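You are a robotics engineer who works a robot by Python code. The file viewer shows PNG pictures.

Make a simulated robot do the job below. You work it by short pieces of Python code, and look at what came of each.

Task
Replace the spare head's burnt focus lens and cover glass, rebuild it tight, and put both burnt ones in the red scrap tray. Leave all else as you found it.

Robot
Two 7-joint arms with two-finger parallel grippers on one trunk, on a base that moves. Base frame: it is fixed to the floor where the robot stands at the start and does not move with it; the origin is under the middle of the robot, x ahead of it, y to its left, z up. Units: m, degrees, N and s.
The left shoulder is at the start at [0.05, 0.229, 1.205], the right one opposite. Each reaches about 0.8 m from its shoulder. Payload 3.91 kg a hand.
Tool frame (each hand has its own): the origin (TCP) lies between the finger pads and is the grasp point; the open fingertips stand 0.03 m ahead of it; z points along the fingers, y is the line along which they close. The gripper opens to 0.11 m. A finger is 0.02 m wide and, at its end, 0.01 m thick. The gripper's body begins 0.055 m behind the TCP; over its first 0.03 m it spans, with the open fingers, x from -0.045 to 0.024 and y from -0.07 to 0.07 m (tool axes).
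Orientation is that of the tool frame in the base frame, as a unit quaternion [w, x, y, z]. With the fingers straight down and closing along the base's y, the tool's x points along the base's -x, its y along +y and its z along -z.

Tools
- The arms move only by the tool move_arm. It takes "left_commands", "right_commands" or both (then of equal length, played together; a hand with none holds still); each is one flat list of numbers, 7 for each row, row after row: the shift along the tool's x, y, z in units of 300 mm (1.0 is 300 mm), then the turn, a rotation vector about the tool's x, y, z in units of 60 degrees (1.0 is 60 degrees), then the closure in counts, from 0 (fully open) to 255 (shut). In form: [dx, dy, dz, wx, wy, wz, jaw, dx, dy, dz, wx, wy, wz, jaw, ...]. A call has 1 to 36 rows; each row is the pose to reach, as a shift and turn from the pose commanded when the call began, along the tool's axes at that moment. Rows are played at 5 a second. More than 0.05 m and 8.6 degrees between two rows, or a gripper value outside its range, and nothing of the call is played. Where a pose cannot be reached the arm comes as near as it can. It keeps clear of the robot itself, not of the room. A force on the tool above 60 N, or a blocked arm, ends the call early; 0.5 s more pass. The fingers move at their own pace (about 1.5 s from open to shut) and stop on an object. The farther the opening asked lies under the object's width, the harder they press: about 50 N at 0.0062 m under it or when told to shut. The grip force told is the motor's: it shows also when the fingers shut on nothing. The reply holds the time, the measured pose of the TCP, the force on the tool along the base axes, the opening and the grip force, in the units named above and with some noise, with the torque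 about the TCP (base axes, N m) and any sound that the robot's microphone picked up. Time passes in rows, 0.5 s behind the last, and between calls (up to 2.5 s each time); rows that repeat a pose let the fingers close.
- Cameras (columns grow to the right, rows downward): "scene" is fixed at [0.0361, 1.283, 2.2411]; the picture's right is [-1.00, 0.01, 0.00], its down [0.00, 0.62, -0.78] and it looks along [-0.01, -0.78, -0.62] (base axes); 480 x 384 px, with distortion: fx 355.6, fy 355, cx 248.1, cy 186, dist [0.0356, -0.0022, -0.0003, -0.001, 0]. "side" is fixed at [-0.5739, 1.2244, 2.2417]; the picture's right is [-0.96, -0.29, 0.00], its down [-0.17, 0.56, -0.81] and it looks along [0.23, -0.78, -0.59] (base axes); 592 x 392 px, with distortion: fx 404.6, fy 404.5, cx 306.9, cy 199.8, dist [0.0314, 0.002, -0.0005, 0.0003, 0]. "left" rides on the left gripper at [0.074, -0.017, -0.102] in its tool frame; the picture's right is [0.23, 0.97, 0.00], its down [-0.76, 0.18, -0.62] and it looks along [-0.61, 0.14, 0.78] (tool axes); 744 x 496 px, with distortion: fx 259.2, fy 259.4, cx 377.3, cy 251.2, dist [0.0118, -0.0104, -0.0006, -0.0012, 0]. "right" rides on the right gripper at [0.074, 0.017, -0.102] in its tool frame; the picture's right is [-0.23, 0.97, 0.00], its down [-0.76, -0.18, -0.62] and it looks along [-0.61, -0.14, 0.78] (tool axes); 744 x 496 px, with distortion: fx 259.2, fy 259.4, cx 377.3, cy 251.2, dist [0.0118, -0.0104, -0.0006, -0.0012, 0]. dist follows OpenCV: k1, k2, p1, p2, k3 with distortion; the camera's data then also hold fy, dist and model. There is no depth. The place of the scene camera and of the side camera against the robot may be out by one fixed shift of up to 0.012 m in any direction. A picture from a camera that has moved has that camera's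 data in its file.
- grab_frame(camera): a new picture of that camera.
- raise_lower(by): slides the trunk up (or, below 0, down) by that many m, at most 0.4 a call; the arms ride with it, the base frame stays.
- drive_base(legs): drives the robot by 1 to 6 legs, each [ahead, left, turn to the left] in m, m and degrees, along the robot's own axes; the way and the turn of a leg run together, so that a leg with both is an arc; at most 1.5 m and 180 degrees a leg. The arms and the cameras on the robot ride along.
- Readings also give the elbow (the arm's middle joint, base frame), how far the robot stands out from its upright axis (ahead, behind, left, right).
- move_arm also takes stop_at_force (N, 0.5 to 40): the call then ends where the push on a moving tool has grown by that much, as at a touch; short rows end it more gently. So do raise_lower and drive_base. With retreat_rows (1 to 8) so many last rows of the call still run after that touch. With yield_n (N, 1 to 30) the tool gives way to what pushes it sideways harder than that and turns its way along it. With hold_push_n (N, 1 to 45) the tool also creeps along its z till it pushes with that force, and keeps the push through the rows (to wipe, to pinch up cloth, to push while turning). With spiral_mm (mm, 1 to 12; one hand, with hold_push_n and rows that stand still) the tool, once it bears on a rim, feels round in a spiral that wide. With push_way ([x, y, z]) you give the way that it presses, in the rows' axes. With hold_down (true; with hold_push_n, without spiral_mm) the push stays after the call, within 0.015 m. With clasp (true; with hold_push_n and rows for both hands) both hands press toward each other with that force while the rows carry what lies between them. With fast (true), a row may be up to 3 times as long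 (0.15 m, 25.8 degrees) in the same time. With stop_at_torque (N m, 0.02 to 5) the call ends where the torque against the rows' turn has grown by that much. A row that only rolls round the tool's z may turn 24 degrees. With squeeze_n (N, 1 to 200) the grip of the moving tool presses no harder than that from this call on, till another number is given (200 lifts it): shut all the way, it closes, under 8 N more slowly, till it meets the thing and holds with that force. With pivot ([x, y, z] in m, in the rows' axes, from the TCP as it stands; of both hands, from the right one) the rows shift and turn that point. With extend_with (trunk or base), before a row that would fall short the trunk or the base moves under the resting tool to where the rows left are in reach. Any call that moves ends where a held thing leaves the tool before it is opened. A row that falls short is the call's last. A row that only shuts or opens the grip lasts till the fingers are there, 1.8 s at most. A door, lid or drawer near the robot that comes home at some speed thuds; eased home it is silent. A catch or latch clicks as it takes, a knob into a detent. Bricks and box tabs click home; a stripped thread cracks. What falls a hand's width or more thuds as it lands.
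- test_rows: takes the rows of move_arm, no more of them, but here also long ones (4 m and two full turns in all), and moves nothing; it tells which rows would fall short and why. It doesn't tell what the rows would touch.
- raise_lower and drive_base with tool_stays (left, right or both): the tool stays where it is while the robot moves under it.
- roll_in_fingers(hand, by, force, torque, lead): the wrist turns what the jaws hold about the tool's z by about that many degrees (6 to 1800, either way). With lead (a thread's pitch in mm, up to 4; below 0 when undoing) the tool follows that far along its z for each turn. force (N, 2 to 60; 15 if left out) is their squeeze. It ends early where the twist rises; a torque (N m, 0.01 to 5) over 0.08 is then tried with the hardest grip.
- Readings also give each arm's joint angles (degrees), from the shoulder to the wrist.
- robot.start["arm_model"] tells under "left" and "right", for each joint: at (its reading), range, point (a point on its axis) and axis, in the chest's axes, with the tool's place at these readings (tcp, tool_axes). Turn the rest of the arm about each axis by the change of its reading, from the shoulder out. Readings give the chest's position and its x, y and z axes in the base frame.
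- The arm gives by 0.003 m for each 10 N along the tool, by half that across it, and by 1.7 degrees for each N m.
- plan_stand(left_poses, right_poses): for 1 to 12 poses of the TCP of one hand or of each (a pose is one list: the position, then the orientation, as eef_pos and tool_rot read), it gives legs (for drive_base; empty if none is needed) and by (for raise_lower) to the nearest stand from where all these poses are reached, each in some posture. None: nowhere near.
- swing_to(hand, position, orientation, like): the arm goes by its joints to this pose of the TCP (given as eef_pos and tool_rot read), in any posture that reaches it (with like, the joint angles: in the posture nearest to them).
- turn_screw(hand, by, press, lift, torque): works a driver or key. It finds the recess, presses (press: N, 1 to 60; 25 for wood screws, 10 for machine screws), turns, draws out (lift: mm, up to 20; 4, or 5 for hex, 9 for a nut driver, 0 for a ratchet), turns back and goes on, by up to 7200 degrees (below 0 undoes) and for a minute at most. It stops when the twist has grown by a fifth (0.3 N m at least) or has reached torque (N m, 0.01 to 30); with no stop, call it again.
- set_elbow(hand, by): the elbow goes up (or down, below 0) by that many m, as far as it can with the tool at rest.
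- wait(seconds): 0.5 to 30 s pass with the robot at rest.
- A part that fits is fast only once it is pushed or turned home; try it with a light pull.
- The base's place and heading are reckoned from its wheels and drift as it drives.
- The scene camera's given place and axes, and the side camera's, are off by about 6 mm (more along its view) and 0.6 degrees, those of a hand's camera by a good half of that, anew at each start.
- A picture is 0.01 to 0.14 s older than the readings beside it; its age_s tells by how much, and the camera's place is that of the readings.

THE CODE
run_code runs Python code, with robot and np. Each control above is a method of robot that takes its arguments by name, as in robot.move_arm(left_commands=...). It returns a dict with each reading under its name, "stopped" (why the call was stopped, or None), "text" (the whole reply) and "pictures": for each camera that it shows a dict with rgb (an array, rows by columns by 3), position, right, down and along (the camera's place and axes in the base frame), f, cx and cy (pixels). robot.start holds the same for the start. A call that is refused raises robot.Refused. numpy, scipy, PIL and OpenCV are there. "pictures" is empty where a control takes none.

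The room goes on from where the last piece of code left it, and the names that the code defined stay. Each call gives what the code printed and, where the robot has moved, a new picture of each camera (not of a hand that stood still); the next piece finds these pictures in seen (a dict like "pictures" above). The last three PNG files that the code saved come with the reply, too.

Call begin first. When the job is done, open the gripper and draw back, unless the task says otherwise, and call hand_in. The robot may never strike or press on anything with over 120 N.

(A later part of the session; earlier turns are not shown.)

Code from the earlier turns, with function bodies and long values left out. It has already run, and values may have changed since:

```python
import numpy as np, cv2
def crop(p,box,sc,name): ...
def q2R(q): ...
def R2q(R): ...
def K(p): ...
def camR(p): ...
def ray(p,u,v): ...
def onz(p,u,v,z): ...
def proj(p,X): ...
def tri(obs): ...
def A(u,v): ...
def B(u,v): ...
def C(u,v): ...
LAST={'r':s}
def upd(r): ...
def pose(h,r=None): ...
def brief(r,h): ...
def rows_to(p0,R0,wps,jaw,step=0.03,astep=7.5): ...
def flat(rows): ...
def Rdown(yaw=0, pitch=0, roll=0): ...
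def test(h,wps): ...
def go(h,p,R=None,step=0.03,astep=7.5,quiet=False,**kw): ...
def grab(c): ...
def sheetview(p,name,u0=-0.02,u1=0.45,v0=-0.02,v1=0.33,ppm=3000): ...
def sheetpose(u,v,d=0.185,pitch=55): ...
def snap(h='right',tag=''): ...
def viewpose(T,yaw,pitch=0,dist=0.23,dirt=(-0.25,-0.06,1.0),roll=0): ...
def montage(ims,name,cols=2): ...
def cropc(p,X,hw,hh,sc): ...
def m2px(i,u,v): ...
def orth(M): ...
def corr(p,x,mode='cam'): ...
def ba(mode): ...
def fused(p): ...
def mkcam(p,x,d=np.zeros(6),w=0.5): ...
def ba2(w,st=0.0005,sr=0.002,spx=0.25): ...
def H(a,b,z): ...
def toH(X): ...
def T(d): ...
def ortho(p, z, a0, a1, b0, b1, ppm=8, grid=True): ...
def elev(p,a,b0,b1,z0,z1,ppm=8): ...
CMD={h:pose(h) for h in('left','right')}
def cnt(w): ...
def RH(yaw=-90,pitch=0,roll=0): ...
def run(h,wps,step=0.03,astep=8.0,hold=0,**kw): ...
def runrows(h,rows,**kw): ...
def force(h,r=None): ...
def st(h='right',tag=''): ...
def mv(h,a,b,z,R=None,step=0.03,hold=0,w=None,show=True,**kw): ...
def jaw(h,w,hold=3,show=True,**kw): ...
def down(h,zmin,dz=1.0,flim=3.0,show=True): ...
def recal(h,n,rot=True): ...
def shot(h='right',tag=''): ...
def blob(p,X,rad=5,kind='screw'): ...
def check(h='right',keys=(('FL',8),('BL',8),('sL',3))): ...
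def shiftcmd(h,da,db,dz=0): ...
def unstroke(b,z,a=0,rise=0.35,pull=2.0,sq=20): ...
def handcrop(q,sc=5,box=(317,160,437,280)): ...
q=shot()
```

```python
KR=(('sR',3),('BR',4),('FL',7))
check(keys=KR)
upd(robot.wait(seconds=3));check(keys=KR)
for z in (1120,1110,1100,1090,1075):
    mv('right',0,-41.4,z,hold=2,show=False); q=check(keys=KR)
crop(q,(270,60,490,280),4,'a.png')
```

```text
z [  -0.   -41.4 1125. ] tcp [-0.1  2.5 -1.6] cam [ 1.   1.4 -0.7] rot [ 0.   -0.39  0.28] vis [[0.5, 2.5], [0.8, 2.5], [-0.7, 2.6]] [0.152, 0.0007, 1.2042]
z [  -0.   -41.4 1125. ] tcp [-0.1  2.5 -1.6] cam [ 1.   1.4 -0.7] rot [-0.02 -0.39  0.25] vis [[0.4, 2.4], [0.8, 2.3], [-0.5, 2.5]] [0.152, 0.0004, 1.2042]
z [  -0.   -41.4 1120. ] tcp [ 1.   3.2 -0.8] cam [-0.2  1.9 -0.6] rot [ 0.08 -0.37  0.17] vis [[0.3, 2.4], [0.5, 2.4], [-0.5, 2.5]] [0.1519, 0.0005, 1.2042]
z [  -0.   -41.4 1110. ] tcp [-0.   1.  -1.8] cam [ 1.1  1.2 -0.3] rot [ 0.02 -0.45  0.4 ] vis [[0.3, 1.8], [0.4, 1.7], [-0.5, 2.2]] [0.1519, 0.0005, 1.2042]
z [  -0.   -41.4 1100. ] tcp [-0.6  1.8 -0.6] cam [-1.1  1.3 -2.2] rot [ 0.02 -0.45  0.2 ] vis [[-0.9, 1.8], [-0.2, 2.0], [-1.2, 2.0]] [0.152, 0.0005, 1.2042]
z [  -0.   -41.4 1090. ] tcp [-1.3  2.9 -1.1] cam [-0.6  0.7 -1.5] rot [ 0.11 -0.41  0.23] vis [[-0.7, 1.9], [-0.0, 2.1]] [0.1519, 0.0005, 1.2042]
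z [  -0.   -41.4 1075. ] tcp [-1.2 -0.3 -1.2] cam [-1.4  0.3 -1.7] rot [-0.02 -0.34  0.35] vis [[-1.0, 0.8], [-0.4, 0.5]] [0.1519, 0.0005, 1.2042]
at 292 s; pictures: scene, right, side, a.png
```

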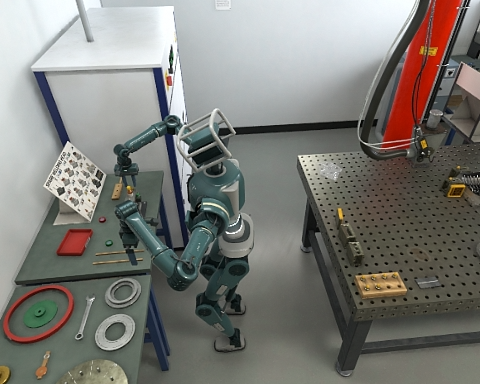

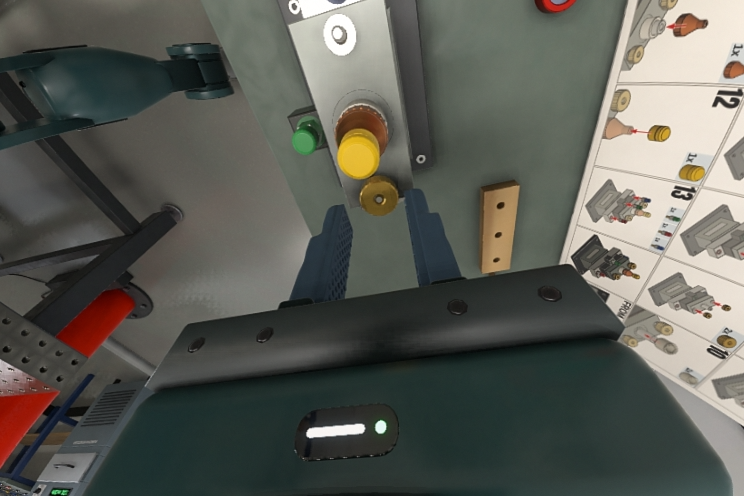

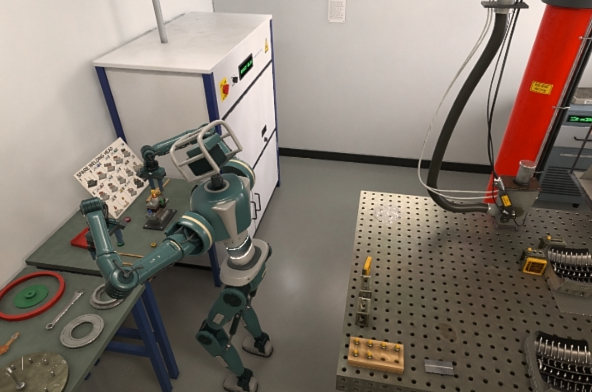

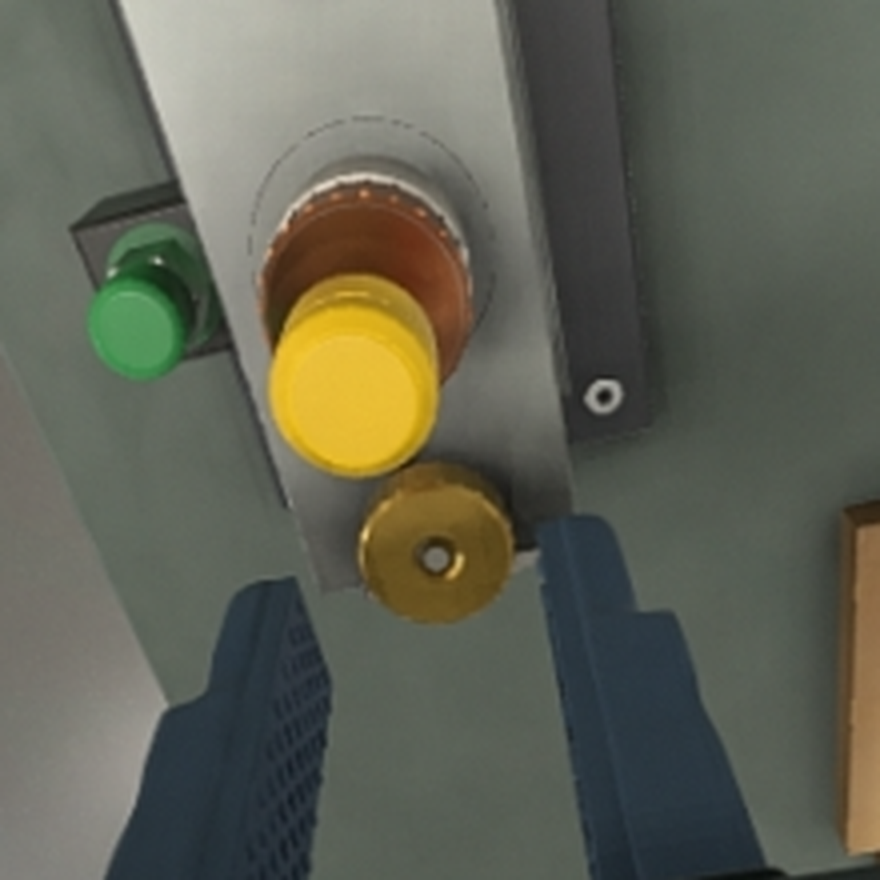

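```python
mv('right',0,-41.4,1052,step=0.006,hold=2)
assert not down('right',1045,dz=2.5)
jaw('right',31)
for y in (-60,-45,-120,-135):
    mv('right',0,-41.4,1045,RH(y),hold=2)
    assert np.linalg.norm(force('right'))<3
jaw('right',0,hold=4,squeeze_n=45)
for y in (-134,-133,-132,-130,-125,-115,-90,-45):
    mv('right',0,-41.4,1045+(0.3 if y>-100 else 0),RH(y),hold=2)
    if abs(LAST['r']['right_ft_torque'][2])>1.5: break
handcrop(shot()).save('a.png')
```

```text
t=292.8 cmd=[  -0.   -41.4 1052. ] err=[-1.2  0.5 -1.5] rot=[-0.02 -0.32  0.36] F=[-0.4  0.5 -0.2] T=[ 0.    0.   -0.01] w=33.6 g=0.1
 t=293.7 cmd=[  -0.   -41.4 1049.5] err=[-0.5  0.  -0.9] rot=[-0.02 -0.32  0.36] F=[-0.1  0.2 -0. ] T=[0.   0.03 0.04] w=33.6 g=0.1
 t=294.6 cmd=[  -0.   -41.4 1047. ] err=[-1.4  0.9  0. ] rot=[-0.02 -0.32  0.36] F=[0.2 0.3 0.2] T=[ 0.01 -0.   -0.03] w=33.6 g=0.1
 t=295.5 cmd=[  -0.   -41.4 1045. ] err=[ 0.2  2.4 -2.1] rot=[-0.02 -0.32  0.36] F=[ 0.2 -0.1  0.1] T=[ 0.02 -0.    0.01] w=33.6 g=0.1
jaw t=296.5 cmd=[  -0.   -41.4 1045. ] err=[ 0.2  2.4 -2. ] rot=[-0.02 -0.32  0.36] F=[0.2 0.1 0.1] T=[0.   0.01 0.01] w=31.5 g=0.1
 t=297.8 cmd=[  -0.   -41.4 1045. ] err=[-0.1  2.3 -1.9] rot=[-0.09 -0.35  0.12] F=[-0.3 -0.1  0. ] T=[-0.04  0.    0.03] w=31.5 g=0.0
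 t=298.7 cmd=[  -0.   -41.4 1045. ] err=[-0.   2.7 -1.7] rot=[ 0.05 -0.15  0.08] F=[ 0.1 -0.1 -0.1] T=[-0.01  0.    0.02] w=31.5 g=0.0
 t=301.2 cmd=[  -0.   -41.4 1045. ] err=[-0.7  1.3 -0.7] rot=[0.1  0.05 0.2 ] F=[-0.2 -0.1 -0.1] T=[ 0.02 -0.   -0.01] w=31.5 g=0.0
 t=302.1 cmd=[  -0.   -41.4 1045. ] err=[-0.7  1.1 -0.6] rot=[-0.07 -0.15  0.05] F=[ 0.   0.2 -0.1] T=[0. 0. 0.] w=31.5 g=0.1
jaw t=303.5 cmd=[  -0.   -41.4 1045. ] err=[-0.1  0.2  0. ] rot=[-0.14 -0.29  0.05] F=[ 2.1 -1.8  0. ] T=[-0.04  0.02 -0.01] w=23.2 g=49.9
 t=304.2 cmd=[  -0.   -41.4 1045. ] err=[-0.1  0.2  0. ] rot=[-0.14 -0.29 -0.18] F=[ 1.7 -2.4 -0. ] T=[ 0.    0.02 -0.02] w=23.2 g=49.7
 t=304.9 cmd=[  -0.   -41.4 1045. ] err=[-0.1  0.2  0. ] rot=[-0.24 -0.33 -0.26] F=[ 2.  -2.7  0.3] T=[ 0.01  0.03 -0.05] w=23.2 g=50.3
 t=305.6 cmd=[  -0.   -41.4 1045. ] err=[-0.1  0.2  0. ] rot=[-0.24 -0.34  0.13] F=[ 3.1 -2.1  0.1] T=[ 0.02  0.04 -0.04] w=23.2 g=49.6
 t=306.3 cmd=[  -0.   -41.4 1045. ] err=[-0.1  0.2  0. ] rot=[-0.02 -0.26  0.08] F=[ 1.9 -2.3  0.1] T=[-0.01  0.05 -0.04] w=23.2 g=50.2
 t=307.0 cmd=[  -0.   -41.4 1045. ] err=[-0.2  0.3  0. ] rot=[-0.11 -0.3  -0.46] F=[ 1.8 -2.3  0.3] T=[-0.01  0.03 -0.05] w=23.2 g=49.9
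 t=307.9 cmd=[  -0.   -41.4 1045. ] err=[-0.3  0.3  0. ] rot=[ 0.07 -0.36  0.16] F=[ 2.3 -1.7  0.4] T=[ 0.01  0.01 -0.03] w=23.2 g=50.0
 t=309.2 cmd=[  -0.   -41.4 1045.3] err=[-0.6  0.3 -0.2] rot=[ 0.06 -0.41 -0.29] F=[ 1.5 -1.7  0.3] T=[ 0.04  0.07 -0.03] w=23.2 g=50.9
 t=310.9 cmd=[  -0.   -41.4 1045.3] err=[-1.2  1.5 -0.9] rot=[-0.25 -0.26  0.08] F=[-0.6 -2.7  0.8] T=[ 0.01  0.04 -0.06] w=23.2 g=50.4
at 311 s; pictures: scene, right, side, a.png
```

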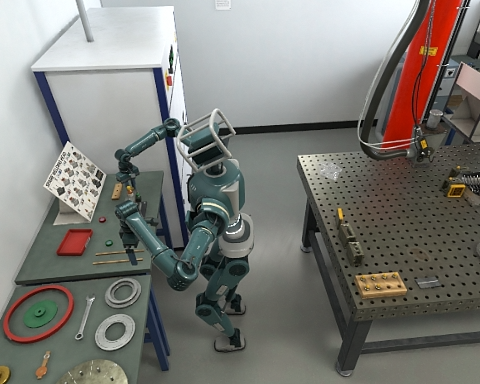

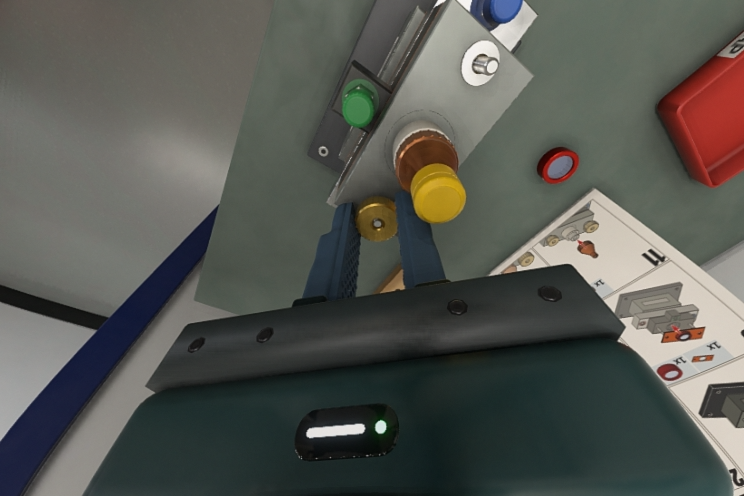

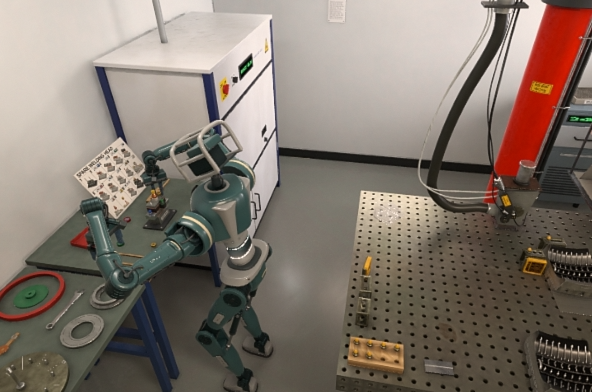

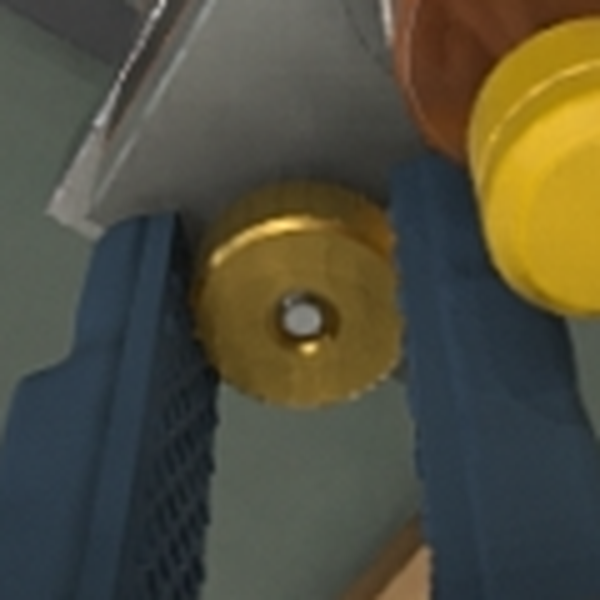

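```python
nR=1;zc=1045.6;qs=[]
for i in range(22):
    free,q=unstroke(-41.8,zc,a=0.3,pull=3.5); qs.append(q); zc+=0.28;nR+=1
    if free: break
print(nR,free)
montage([handcrop(q) for q in (qs[0],qs[len(qs)//2],qs[-1])],'a.png',3)
```

```text
z=1045.60 w=23.7 F0=0.3 Fturn=[-0.2 -1.5 -0. ] Tz=-0.02 Fpull=-7.2
z=1045.88 w=23.2 F0=0.1 Fturn=[-0.2 -0.3  0.4] Tz=0.0 Fpull=-6.7
z=1046.16 w=23.5 F0=0.3 Fturn=[-0.7 -2.3 -0.1] Tz=-0.08 Fpull=-6.7
z=1046.44 w=23.8 F0=0.2 Fturn=[ 1.8 -1.9  0.9] Tz=-0.01 Fpull=-5.2
z=1046.72 w=23.5 F0=-0.1 Fturn=[-0.3 -0.9  0.1] Tz=0.03 Fpull=-6.9
z=1047.00 w=23.4 F0=0.0 Fturn=[-0.3  0.4  0.1] Tz=0.01 Fpull=-9.2
z=1047.28 w=23.9 F0=0.1 Fturn=[-0.6 -3.1  0.2] Tz=0.0 Fpull=-6.6
z=1047.56 w=23.6 F0=0.3 Fturn=[-0.5  0.   0.4] Tz=0.04 Fpull=-8.9
z=1047.84 w=23.4 F0=0.1 Fturn=[-0.7 -2.3  2.1] Tz=-0.04 Fpull=-5.9
z=1048.12 w=23.6 F0=0.0 Fturn=[-0.7 -2.1 -1.7] Tz=0.01 Fpull=-9.2
z=1048.40 w=23.6 F0=0.1 Fturn=[-0.5 -0.6  0.1] Tz=0.0 Fpull=-8.3
z=1048.68 w=23.6 F0=0.1 Fturn=[ 1.9 -2.6  0.1] Tz=0.01 Fpull=-8.0
z=1048.96 w=23.7 F0=0.1 Fturn=[ 0.3 -0.9  2.3] Tz=0.01 Fpull=-3.0
z=1049.24 w=23.7 F0=0.1 Fturn=[-0.4  0.  -0.3] Tz=0.03 Fpull=-6.8
z=1049.52 w=23.7 F0=0.2 Fturn=[ 0.1 -2.9  2.1] Tz=-0.02 Fpull=-3.9
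z=1049.80 w=23.9 F0=-0.0 Fturn=[-0.1 -0.8 -0. ] Tz=0.01 Fpull=-0.4
17 True
at 460 s; pictures: scene, right, side, a.png
```

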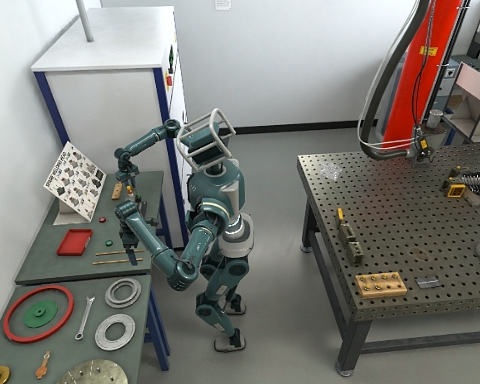

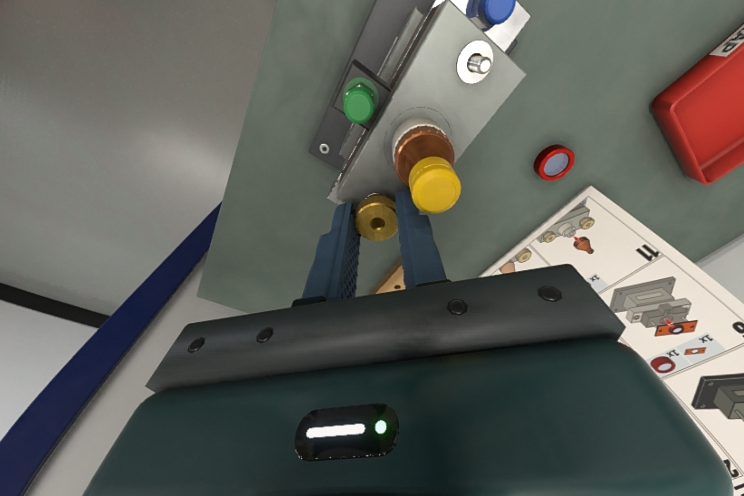

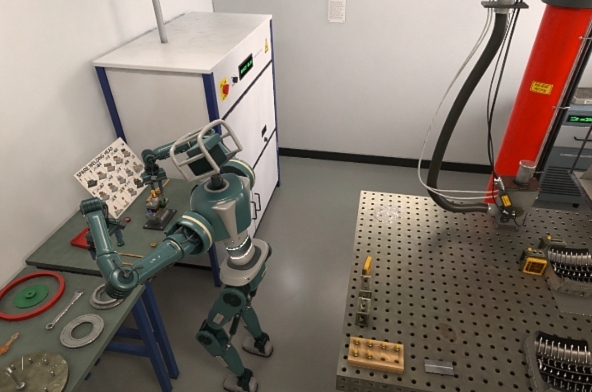

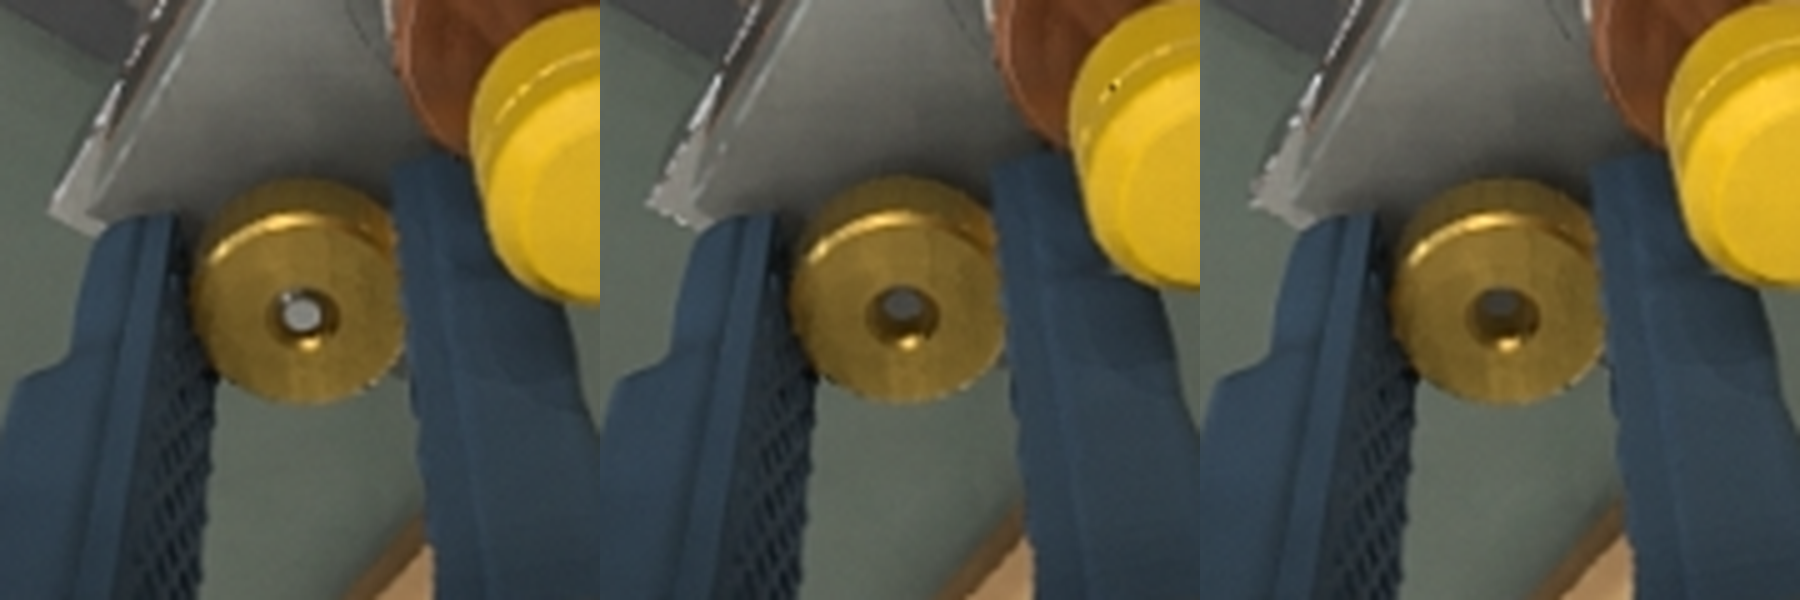

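```python
for z in (1056,1059,1063,1070):
    mv('right',0.3,-41.8,z,hold=2,step=0.004)
    if force('right')[2]<-3: raise RuntimeError
nutR_ref=shot()
mv('right',0,-41.8,1125,step=0.015)
mv('right',-65,155,1125,RH(-90))
mv('right',-65,155,920,hold=3)
assert down('right',908,dz=1.5,flim=1.5)
a,b,z=toH(CMD['right'][0]); mv('right',a,b,z+0.7,hold=1); print(z+0.7)
jaw('right',34)
mv('right',-65,155,960,step=0.015)
```

```text
t=461.1 cmd=[   0.3  -41.8 1056. ] err=[-1.8  0.5 -0.7] rot=[-0.25 -0.26  0.08] F=[-0.1 -0.1 -0.3] T=[0.01 0.04 0.02] w=23.9 g=19.1
 t=461.8 cmd=[   0.3  -41.8 1059. ] err=[ 0.6  0.9 -0.9] rot=[-0.25 -0.26  0.08] F=[-0.  -0.2 -0.6] T=[ 0.01 -0.01  0.  ] w=23.9 g=18.9
 t=462.7 cmd=[   0.3  -41.8 1063. ] err=[ 0.3  0.5 -1.6] rot=[-0.25 -0.26  0.08] F=[-0.4  0.5 -0.3] T=[ 0.02 -0.01 -0.01] w=23.9 g=19.4
 t=463.6 cmd=[   0.3  -41.8 1070. ] err=[-0.3  2.5 -2.4] rot=[-0.3  -0.36  0.08] F=[ 0.1  0.4 -0.5] T=[-0.03 -0.01  0.02] w=23.9 g=18.8
 t=464.9 cmd=[  -0.   -41.8 1125. ] err=[-0.8  2.6 -3.5] rot=[-0.25 -0.26  0.08] F=[ 0.1  0.6 -0.3] T=[-0.   -0.01  0.03] w=23.9 g=19.5
 t=466.9 cmd=[ -65.  155. 1125.] err=[-2.3  0.8 -3.8] rot=[ 0.07 -0.25  0.19] F=[-0.3  0.1  0.1] T=[0.01 0.01 0.03] w=23.9 g=18.8
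 t=469.2 cmd=[-65. 155. 920.] err=[-2.2  0.4 -1.4] rot=[ 0.07 -0.25  0.19] F=[ 0.1 -0.1 -0.9] T=[-0.01 -0.01  0.01] w=23.9 g=19.1
 t=470.1 cmd=[-65.  155.  918.5] err=[-2.7  0.6 -2.4] rot=[ 0.14 -0.33  0.19] F=[ 0.1 -0.2 -0.4] T=[-0.01 -0.02 -0.03] w=23.9 g=19.6
 t=471.0 cmd=[-65. 155. 917.] err=[-2.6  0.9 -0.8] rot=[ 0.23 -0.26  0.19] F=[ 0.1  0.3 -0.4] T=[ 0.01 -0.    0.  ] w=23.9 g=18.9
 t=471.9 cmd=[-65.  155.  915.5] err=[-1.2 -0.1 -0.4] rot=[ 0.23 -0.26  0.19] F=[-0.   0.2 -0.6] T=[-0.02 -0.03  0.02] w=23.9 g=19.0
 t=473.0 cmd=[-65. 155. 914.] err=[-1.6  0.5 -1.4] rot=[-0.02 -0.32  0.19] F=[-0.1  0.2 -0.5] T=[ 0.01 -0.01  0.  ] w=23.9 g=19.1
 t=473.9 cmd=[-65.  155.  912.5] err=[-2.   0.4 -0.2] rot=[ 0.07 -0.25  0.36] F=[-0.4 -0.1  0.2] T=[-0.02  0.01  0.03] w=23.9 g=19.4
 t=474.8 cmd=[-65. 155. 911.] err=[-1.6  0.4  1.3] rot=[ 0.15 -0.17  0.19] F=[-2.1 -0.4  4.9] T=[-0.04  0.07 -0.04] w=23.9 g=19.1
 t=475.3 cmd=[-65.  155.  911.7] err=[-1.6  0.5  0.6] rot=[ 0.15 -0.17  0.19] F=[-2.1 -0.8  4.6] T=[-0.06  0.08  0.04] w=23.9 g=19.0
911.7
jaw t=476.9 cmd=[-65.  155.  911.7] err=[-1.7  0.4  0.6] rot=[ 0.07 -0.25  0.19] F=[ 0.1  0.4 -0.2] T=[ 0.01 -0.04 -0.02] w=33.6 g=0.1
 t=478.2 cmd=[-65. 155. 960.] err=[-1.9  2.2 -1.9] rot=[ 0.07 -0.25  0.19] F=[ 0.9  0.3 -0.6] T=[-0.05  0.01 -0.03] w=33.6 g=0.0
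at 478 s; pictures: scene, right, side
```

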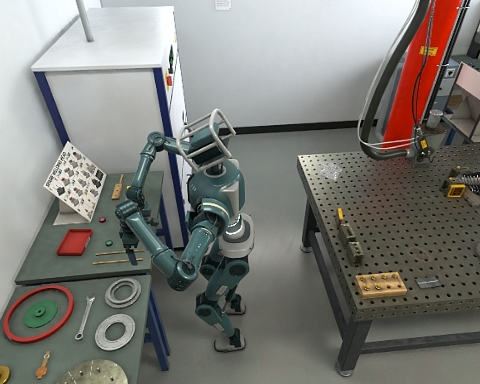

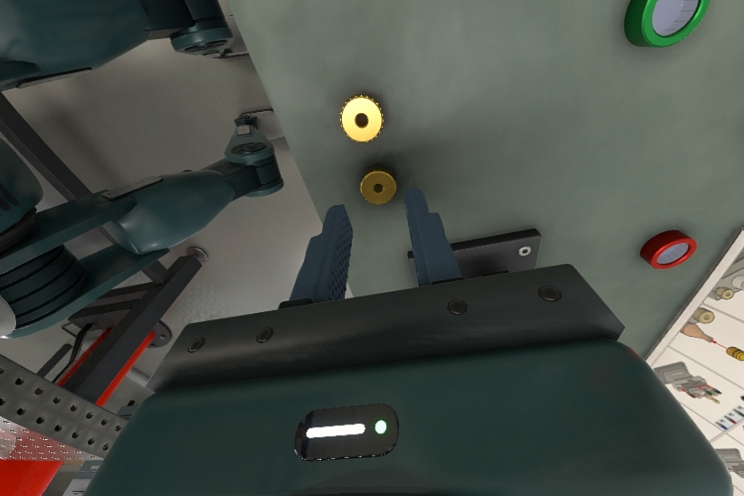

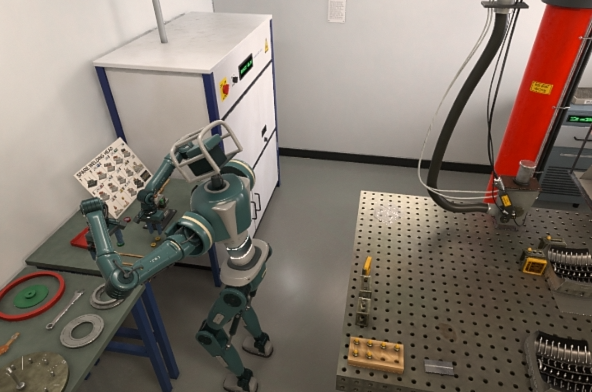

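```python
mv('right',-40,200,1080,w=60)
mv('right',40,260,1040,RH(-90),hold=2); r1=shot()
mv('right',60,260,1040,RH(-20),hold=2); r2=shot()
mv('right',100,170,1000,RH(-90),hold=2); r3=shot()
montage([ortho(q,890,-110,160,140,380,3) for q in (r1,r2)],'a.png',2)
crop(r3,(300,40,460,180),6,'b.png')
```

```text
t=479.6 cmd=[ -40.  200. 1080.] err=[-1.3  0.1 -3.5] rot=[ 0.07 -0.25  0.19] F=[ 1.3 -0.2 -0.2] T=[ 0.01 -0.01  0.  ] w=59.5 g=0.0
 t=481.1 cmd=[  40.  260. 1040.] err=[-1.4  1.2 -2.3] rot=[ 0.07 -0.25  0.19] F=[ 0.2  0.3 -0.1] T=[-0.02  0.    0.  ] w=59.5 g=0.0
 t=483.3 cmd=[  60.  260. 1040.] err=[-1.3  0.4 -1.8] rot=[ 0.09 -0.14  0.09] F=[0.4 0.1 0.3] T=[ 0.02  0.04 -0.01] w=59.5 g=0.2
 t=485.6 cmd=[ 100.  170. 1000.] err=[-2.   0.7 -0.7] rot=[0.01 0.16 0.19] F=[-0.1  0.   0. ] T=[-0.   -0.01 -0.02] w=59.5 g=0.0
at 486 s; pictures: scene, right, side, a.png, b.png
```

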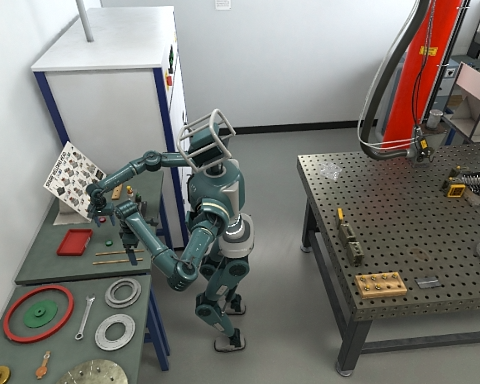

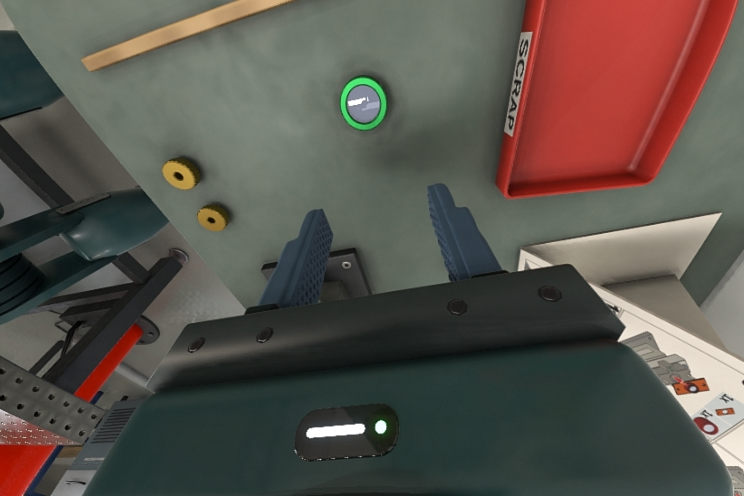

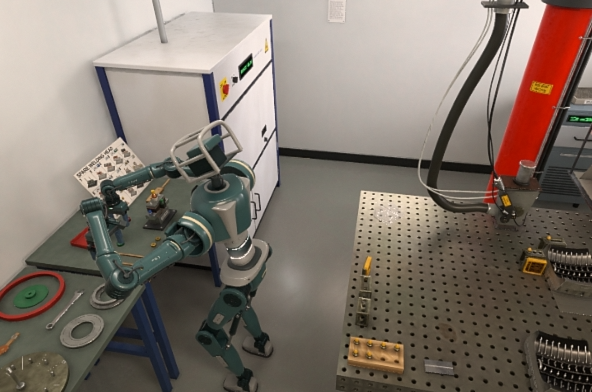

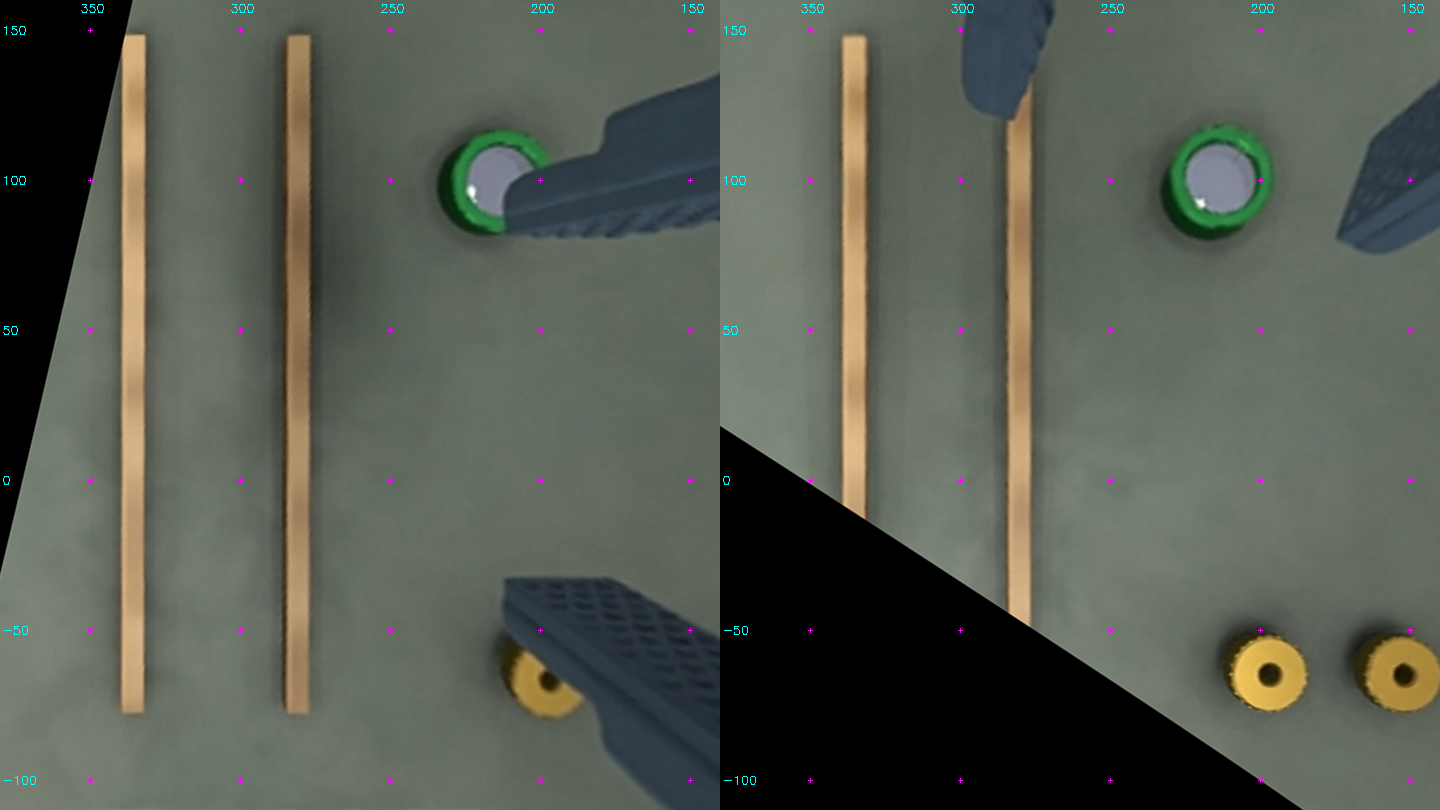

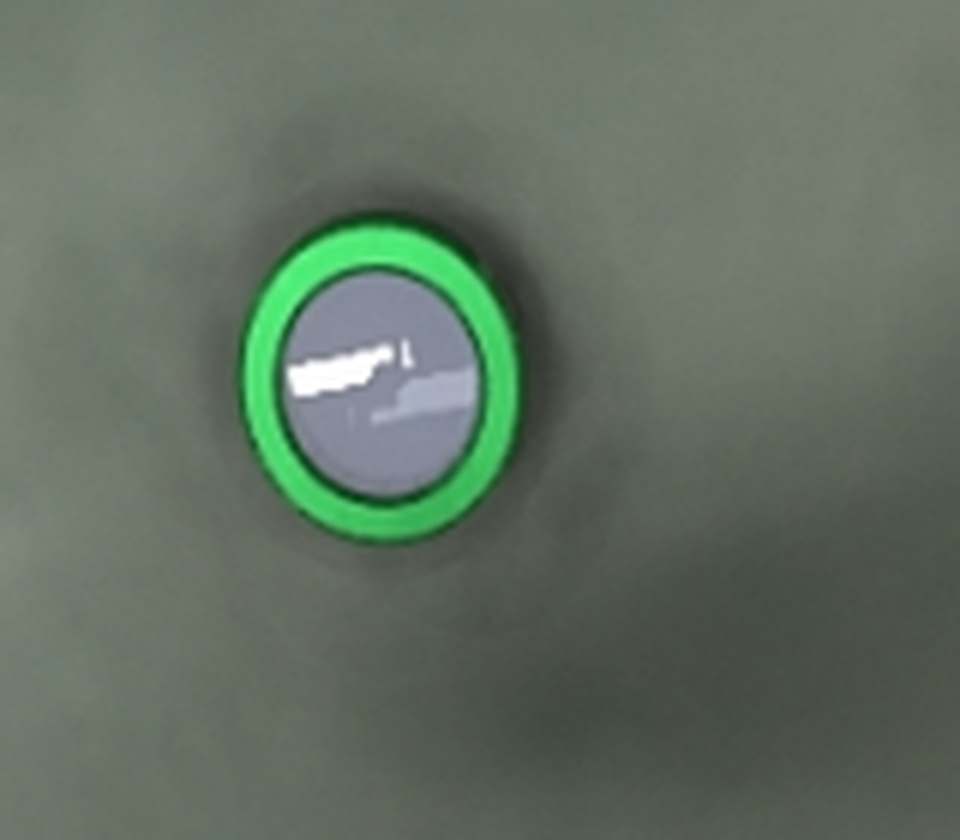

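```python
mv('right',60,170,1125)
mv('right',0,24,1125,w=60)
mv('right',0,24,1060,step=0.015,hold=2); g0=shot()
mv('right',0,24,1044,step=0.006,hold=2)
assert not down('right',1028.5,dz=4)
g1=shot()
montage([ortho(g0,1011,-50,40,-30,90,7),ortho(g1,1011,-50,40,-30,90,7)],'a.png',2)
```

```text
t=487.1 cmd=[  60.  170. 1125.] err=[ 0.2  0.4 -1.8] rot=[-0.01 -0.16  0.19] F=[ 0.4 -0.2  0.8] T=[ 0.01 -0.01  0.03] w=59.5 g=0.0
 t=488.7 cmd=[   0.   24. 1125.] err=[-1.5  2.  -0.5] rot=[-0.01 -0.16  0.19] F=[ 0.5  0.7 -0.6] T=[0.02 0.04 0.  ] w=59.5 g=0.0
 t=490.1 cmd=[   0.   24. 1060.] err=[-1.2  2.  -1.9] rot=[-0.09 -0.08  0.19] F=[ 0.2 -0.  -0. ] T=[-0.02 -0.01 -0.02] w=59.5 g=0.0
 t=491.3 cmd=[   0.   24. 1044.] err=[ 0.   1.4 -0.6] rot=[-0.09 -0.08  0.19] F=[0.1 0.1 0. ] T=[ 0.02 -0.01  0.  ] w=59.5 g=0.0
 t=492.2 cmd=[   0.   24. 1040.] err=[-0.6  0.6 -1.2] rot=[-0.09 -0.08  0.19] F=[ 0.1 -0.1 -0.2] T=[-0.   -0.01  0.01] w=59.5 g=0.0
 t=493.1 cmd=[   0.   24. 1036.] err=[ 0.8  0.6 -1.9] rot=[-0.09 -0.08  0.19] F=[-0.1 -0.1 -0.3] T=[ 0.01 -0.01 -0.01] w=59.5 g=0.0
 t=494.0 cmd=[   0.   24. 1032.] err=[ 0.7  1.  -1. ] rot=[-0.09 -0.08  0.19] F=[-0.3  0.  -0.4] T=[-0.05 -0.02 -0.03] w=59.5 g=0.1
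 t=494.9 cmd=[   0.    24.  1028.5] err=[ 0.3  1.6 -0.8] rot=[-0.09 -0.08  0.19] F=[ 0.2 -0.1 -0.2] T=[0.   0.   0.01] w=59.5 g=0.2
at 495 s; pictures: scene, right, side, a.png
```

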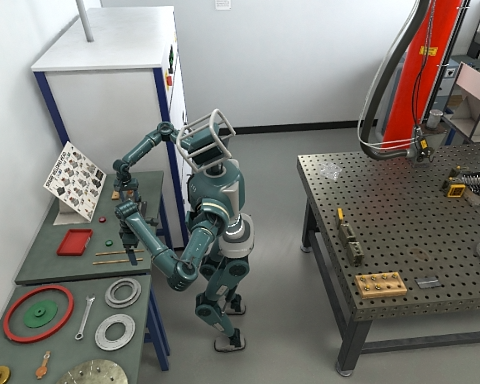

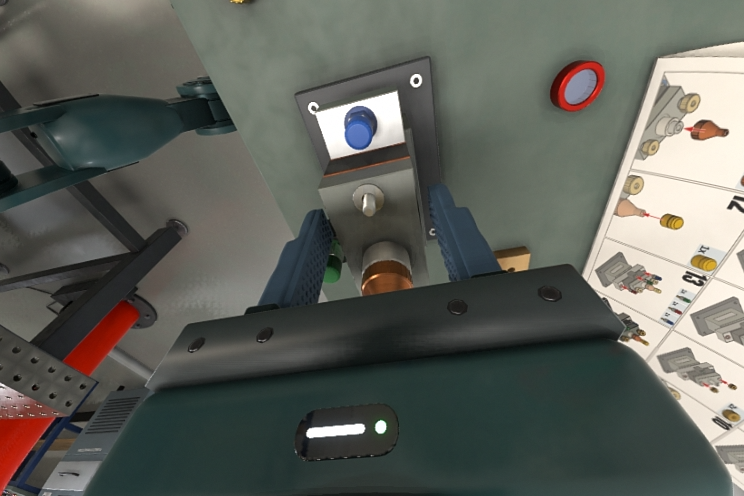

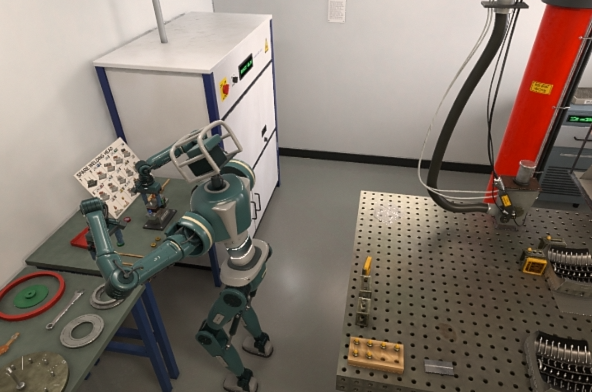

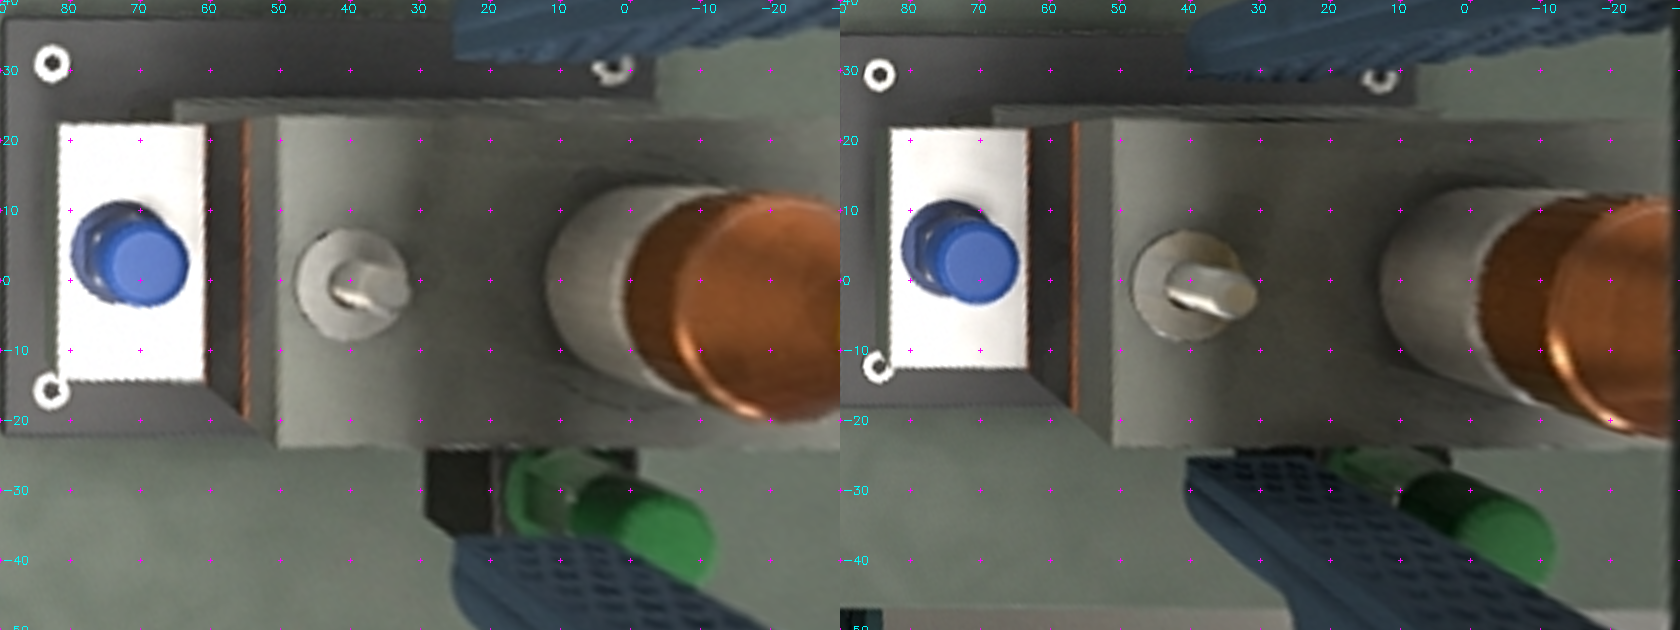

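```python
jaw('right',0,hold=4,squeeze_n=50)
PL={0:shot()}
for dz in (2,4,6,9,12):
    mv('right',0,24,1028.5+dz,hold=3)
    PL[dz]=shot()
    if force('right')[2]<-9: break
montage([handcrop(PL[k],4,(290,90,470,300)) for k in (0,dz)],'a.png',2)
```

```text
jaw t=496.9 cmd=[   0.    24.  1028.5] err=[ 0.3  1.7 -0.9] rot=[ 0.16 -0.01  0.19] F=[-0.4  0.2  0. ] T=[ 0.03  0.01 -0.02] w=47.9 g=50.2
 t=497.8 cmd=[   0.    24.  1030.5] err=[ 1.3 -0.3 -0.8] rot=[ 0.24 -0.09  0.19] F=[-0.2  0.3 -2.4] T=[ 0.08 -0.02  0.  ] w=47.9 g=49.7
 t=498.7 cmd=[   0.    24.  1032.5] err=[ 1.4  1.2 -1.5] rot=[ 0.24 -0.09  0.19] F=[ 0.3  0.1 -3. ] T=[0.05 0.01 0.01] w=47.9 g=49.3
 t=500.3 cmd=[   0.    24.  1034.5] err=[ 0.7  1.6 -1.6] rot=[ 0.24 -0.09  0.19] F=[-0.   0.1 -3. ] T=[0.09 0.03 0.03] w=47.9 g=49.8
 t=501.2 cmd=[   0.    24.  1037.5] err=[-0.7  1.3 -0.4] rot=[ 0.24 -0.09  0.19] F=[-0.2 -0.1 -3.1] T=[0.1  0.01 0.  ] w=47.9 g=49.9
 t=502.1 cmd=[   0.    24.  1040.5] err=[-0.4  1.4 -2.8] rot=[ 0.24 -0.09  0.36] F=[ 0.8  0.  -3.1] T=[ 0.05 -0.03  0.  ] w=47.9 g=49.9
at 502 s; pictures: scene, right, side, a.png
```

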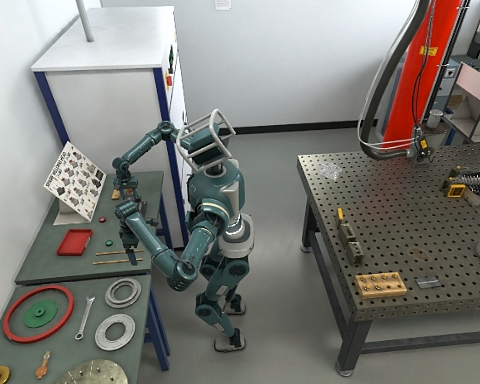

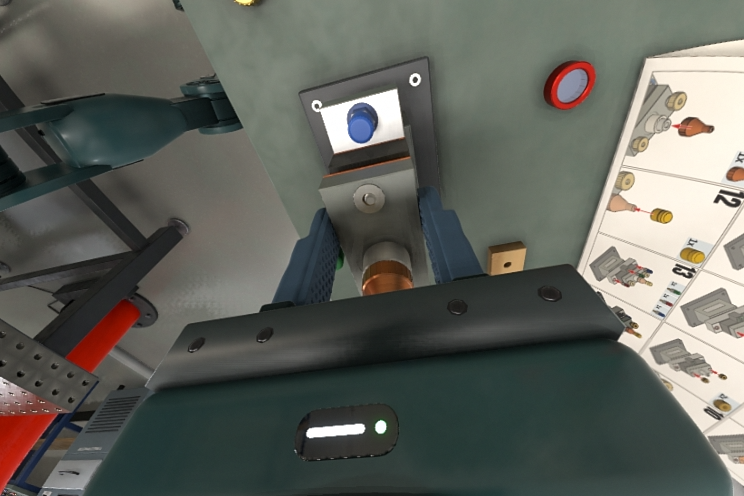

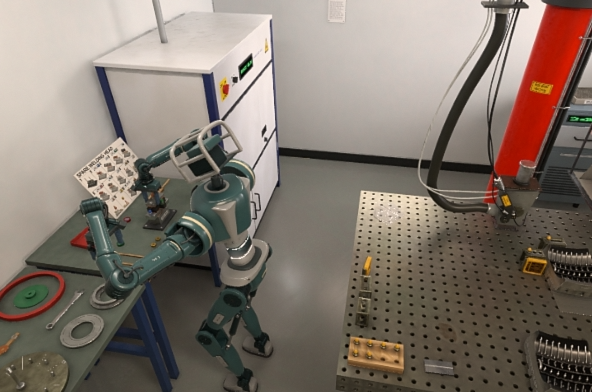

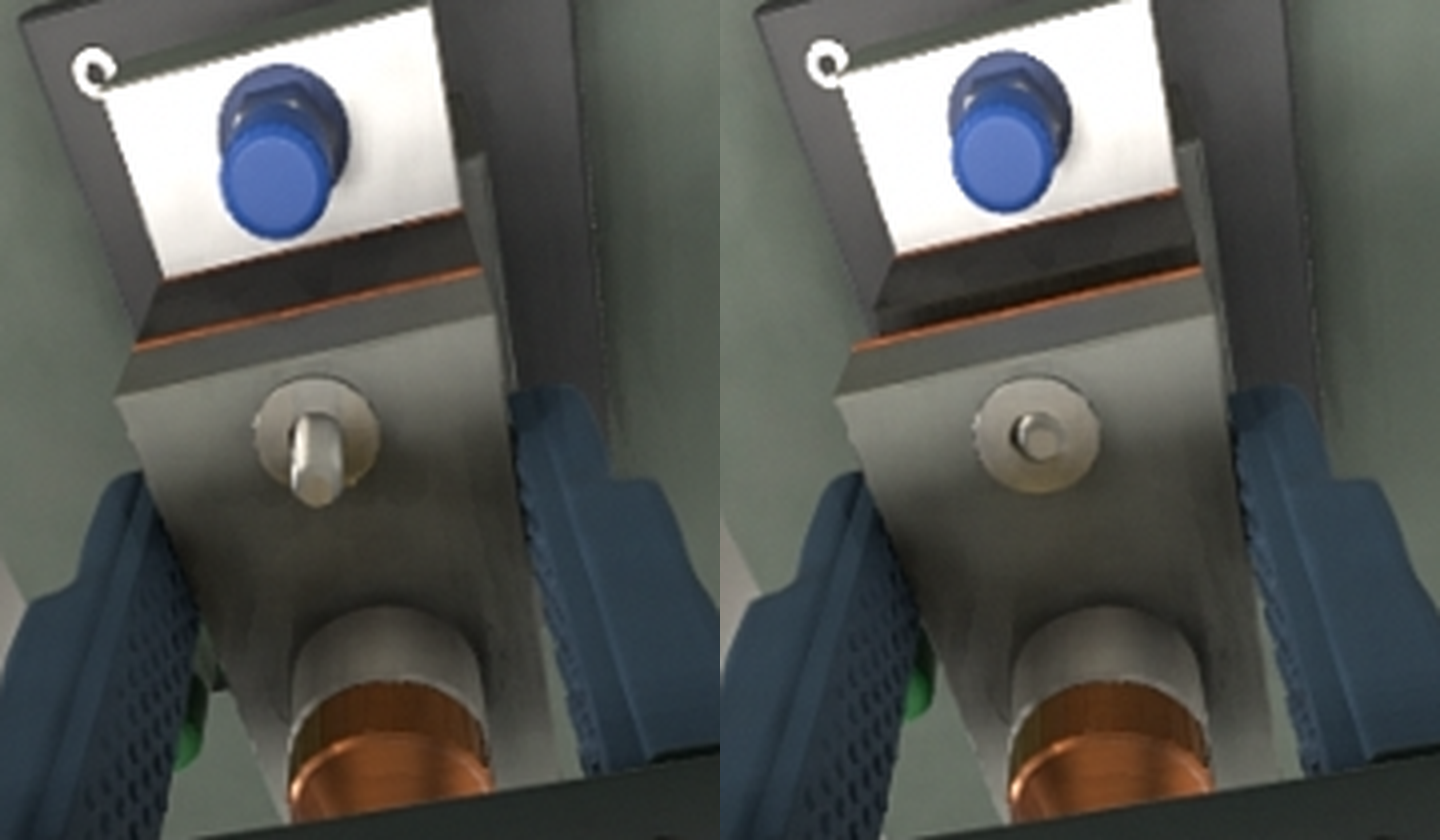

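```python
for z in (1036,1032,1030,1028.5):
    mv('right',0,24,z,hold=2,step=0.004)
jaw('right',58)
mv('right',0,24,1033,hold=2)
jaw('right',0,hold=4,squeeze_n=50)
ZP=1033
PL={0:shot()}
for dz in (2,4,6,9,12):
    mv('right',0,24,ZP+dz,hold=3)
    PL[dz]=shot()
    if force('right')[2]<-9: break
montage([handcrop(PL[k],4,(290,90,470,300)) for k in (0,dz)],'a.png',2)
```

```text
t=503.0 cmd=[   0.   24. 1036.] err=[-0.4  0.9 -1.7] rot=[ 0.08 -0.09  0.36] F=[ 2.4 -0.2 -2.1] T=[ 0.05 -0.08  0.04] w=47.9 g=50.0
 t=503.9 cmd=[   0.   24. 1032.] err=[-0.7  1.6 -2.3] rot=[ 0.08 -0.09  0.36] F=[ 3.  -0.2 -2.2] T=[ 0.05 -0.09  0.03] w=47.9 g=50.6
 t=504.6 cmd=[   0.   24. 1030.] err=[-0.   1.1 -1.5] rot=[ 0.08 -0.09  0.36] F=[ 0.5 -0.3 -3.2] T=[ 0.04 -0.03  0.04] w=47.9 g=50.4
 t=505.3 cmd=[   0.    24.  1028.5] err=[ 0.3  2.1 -1.9] rot=[-0.09 -0.24  0.36] F=[ 2.5  0.1 -2. ] T=[ 0.06 -0.05  0.01] w=47.9 g=49.8
jaw t=506.5 cmd=[   0.    24.  1028.5] err=[ 0.3  2.1 -1.9] rot=[-0.09 -0.24  0.36] F=[ 0.6 -0.  -0.5] T=[-0.04 -0.03  0.  ] w=57.8 g=0.1
 t=507.2 cmd=[   0.   24. 1033.] err=[-0.5  0.4 -2.8] rot=[-0.09 -0.24  0.36] F=[-0.2 -0.3  0.1] T=[ 0.03 -0.01 -0.01] w=57.8 g=0.2
jaw t=509.2 cmd=[   0.   24. 1033.] err=[-0.4  0.3 -2.9] rot=[-0.01 -0.16  0.36] F=[ 0.2  0.3 -0. ] T=[0.02 0.02 0.01] w=47.9 g=49.9
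 t=510.1 cmd=[   0.   24. 1035.] err=[-0.6  1.3 -2.7] rot=[ 0.15 -0.17  0.36] F=[-1.3  0.  -0.6] T=[0.09 0.04 0.05] w=47.9 g=49.8
 t=511.0 cmd=[   0.   24. 1037.] err=[ 0.5  1.4 -1.5] rot=[ 0.15 -0.17  0.36] F=[-0.5 -0.1 -3.3] T=[ 0.06  0.02 -0.01] w=47.9 g=49.8
 t=511.9 cmd=[   0.   24. 1039.] err=[-1.   1.9 -0.4] rot=[ 0.15 -0.17  0.36] F=[-0.7 -0.2 -3.3] T=[ 0.06  0.01 -0.01] w=47.9 g=50.0
 t=512.8 cmd=[   0.   24. 1042.] err=[ 0.1 -0.1 -1.5] rot=[ 0.32 -0.02  0.36] F=[-1.3  1.6 -2.9] T=[0.1  0.05 0.03] w=47.9 g=49.7
 t=513.7 cmd=[   0.   24. 1045.] err=[ 0.3  1.8 -1.5] rot=[ 0.24 -0.09  0.19] F=[-0.3  0.6 -3.4] T=[ 0.11 -0.01  0.04] w=47.9 g=49.6
at 514 s; pictures: scene, right, side, a.png
```

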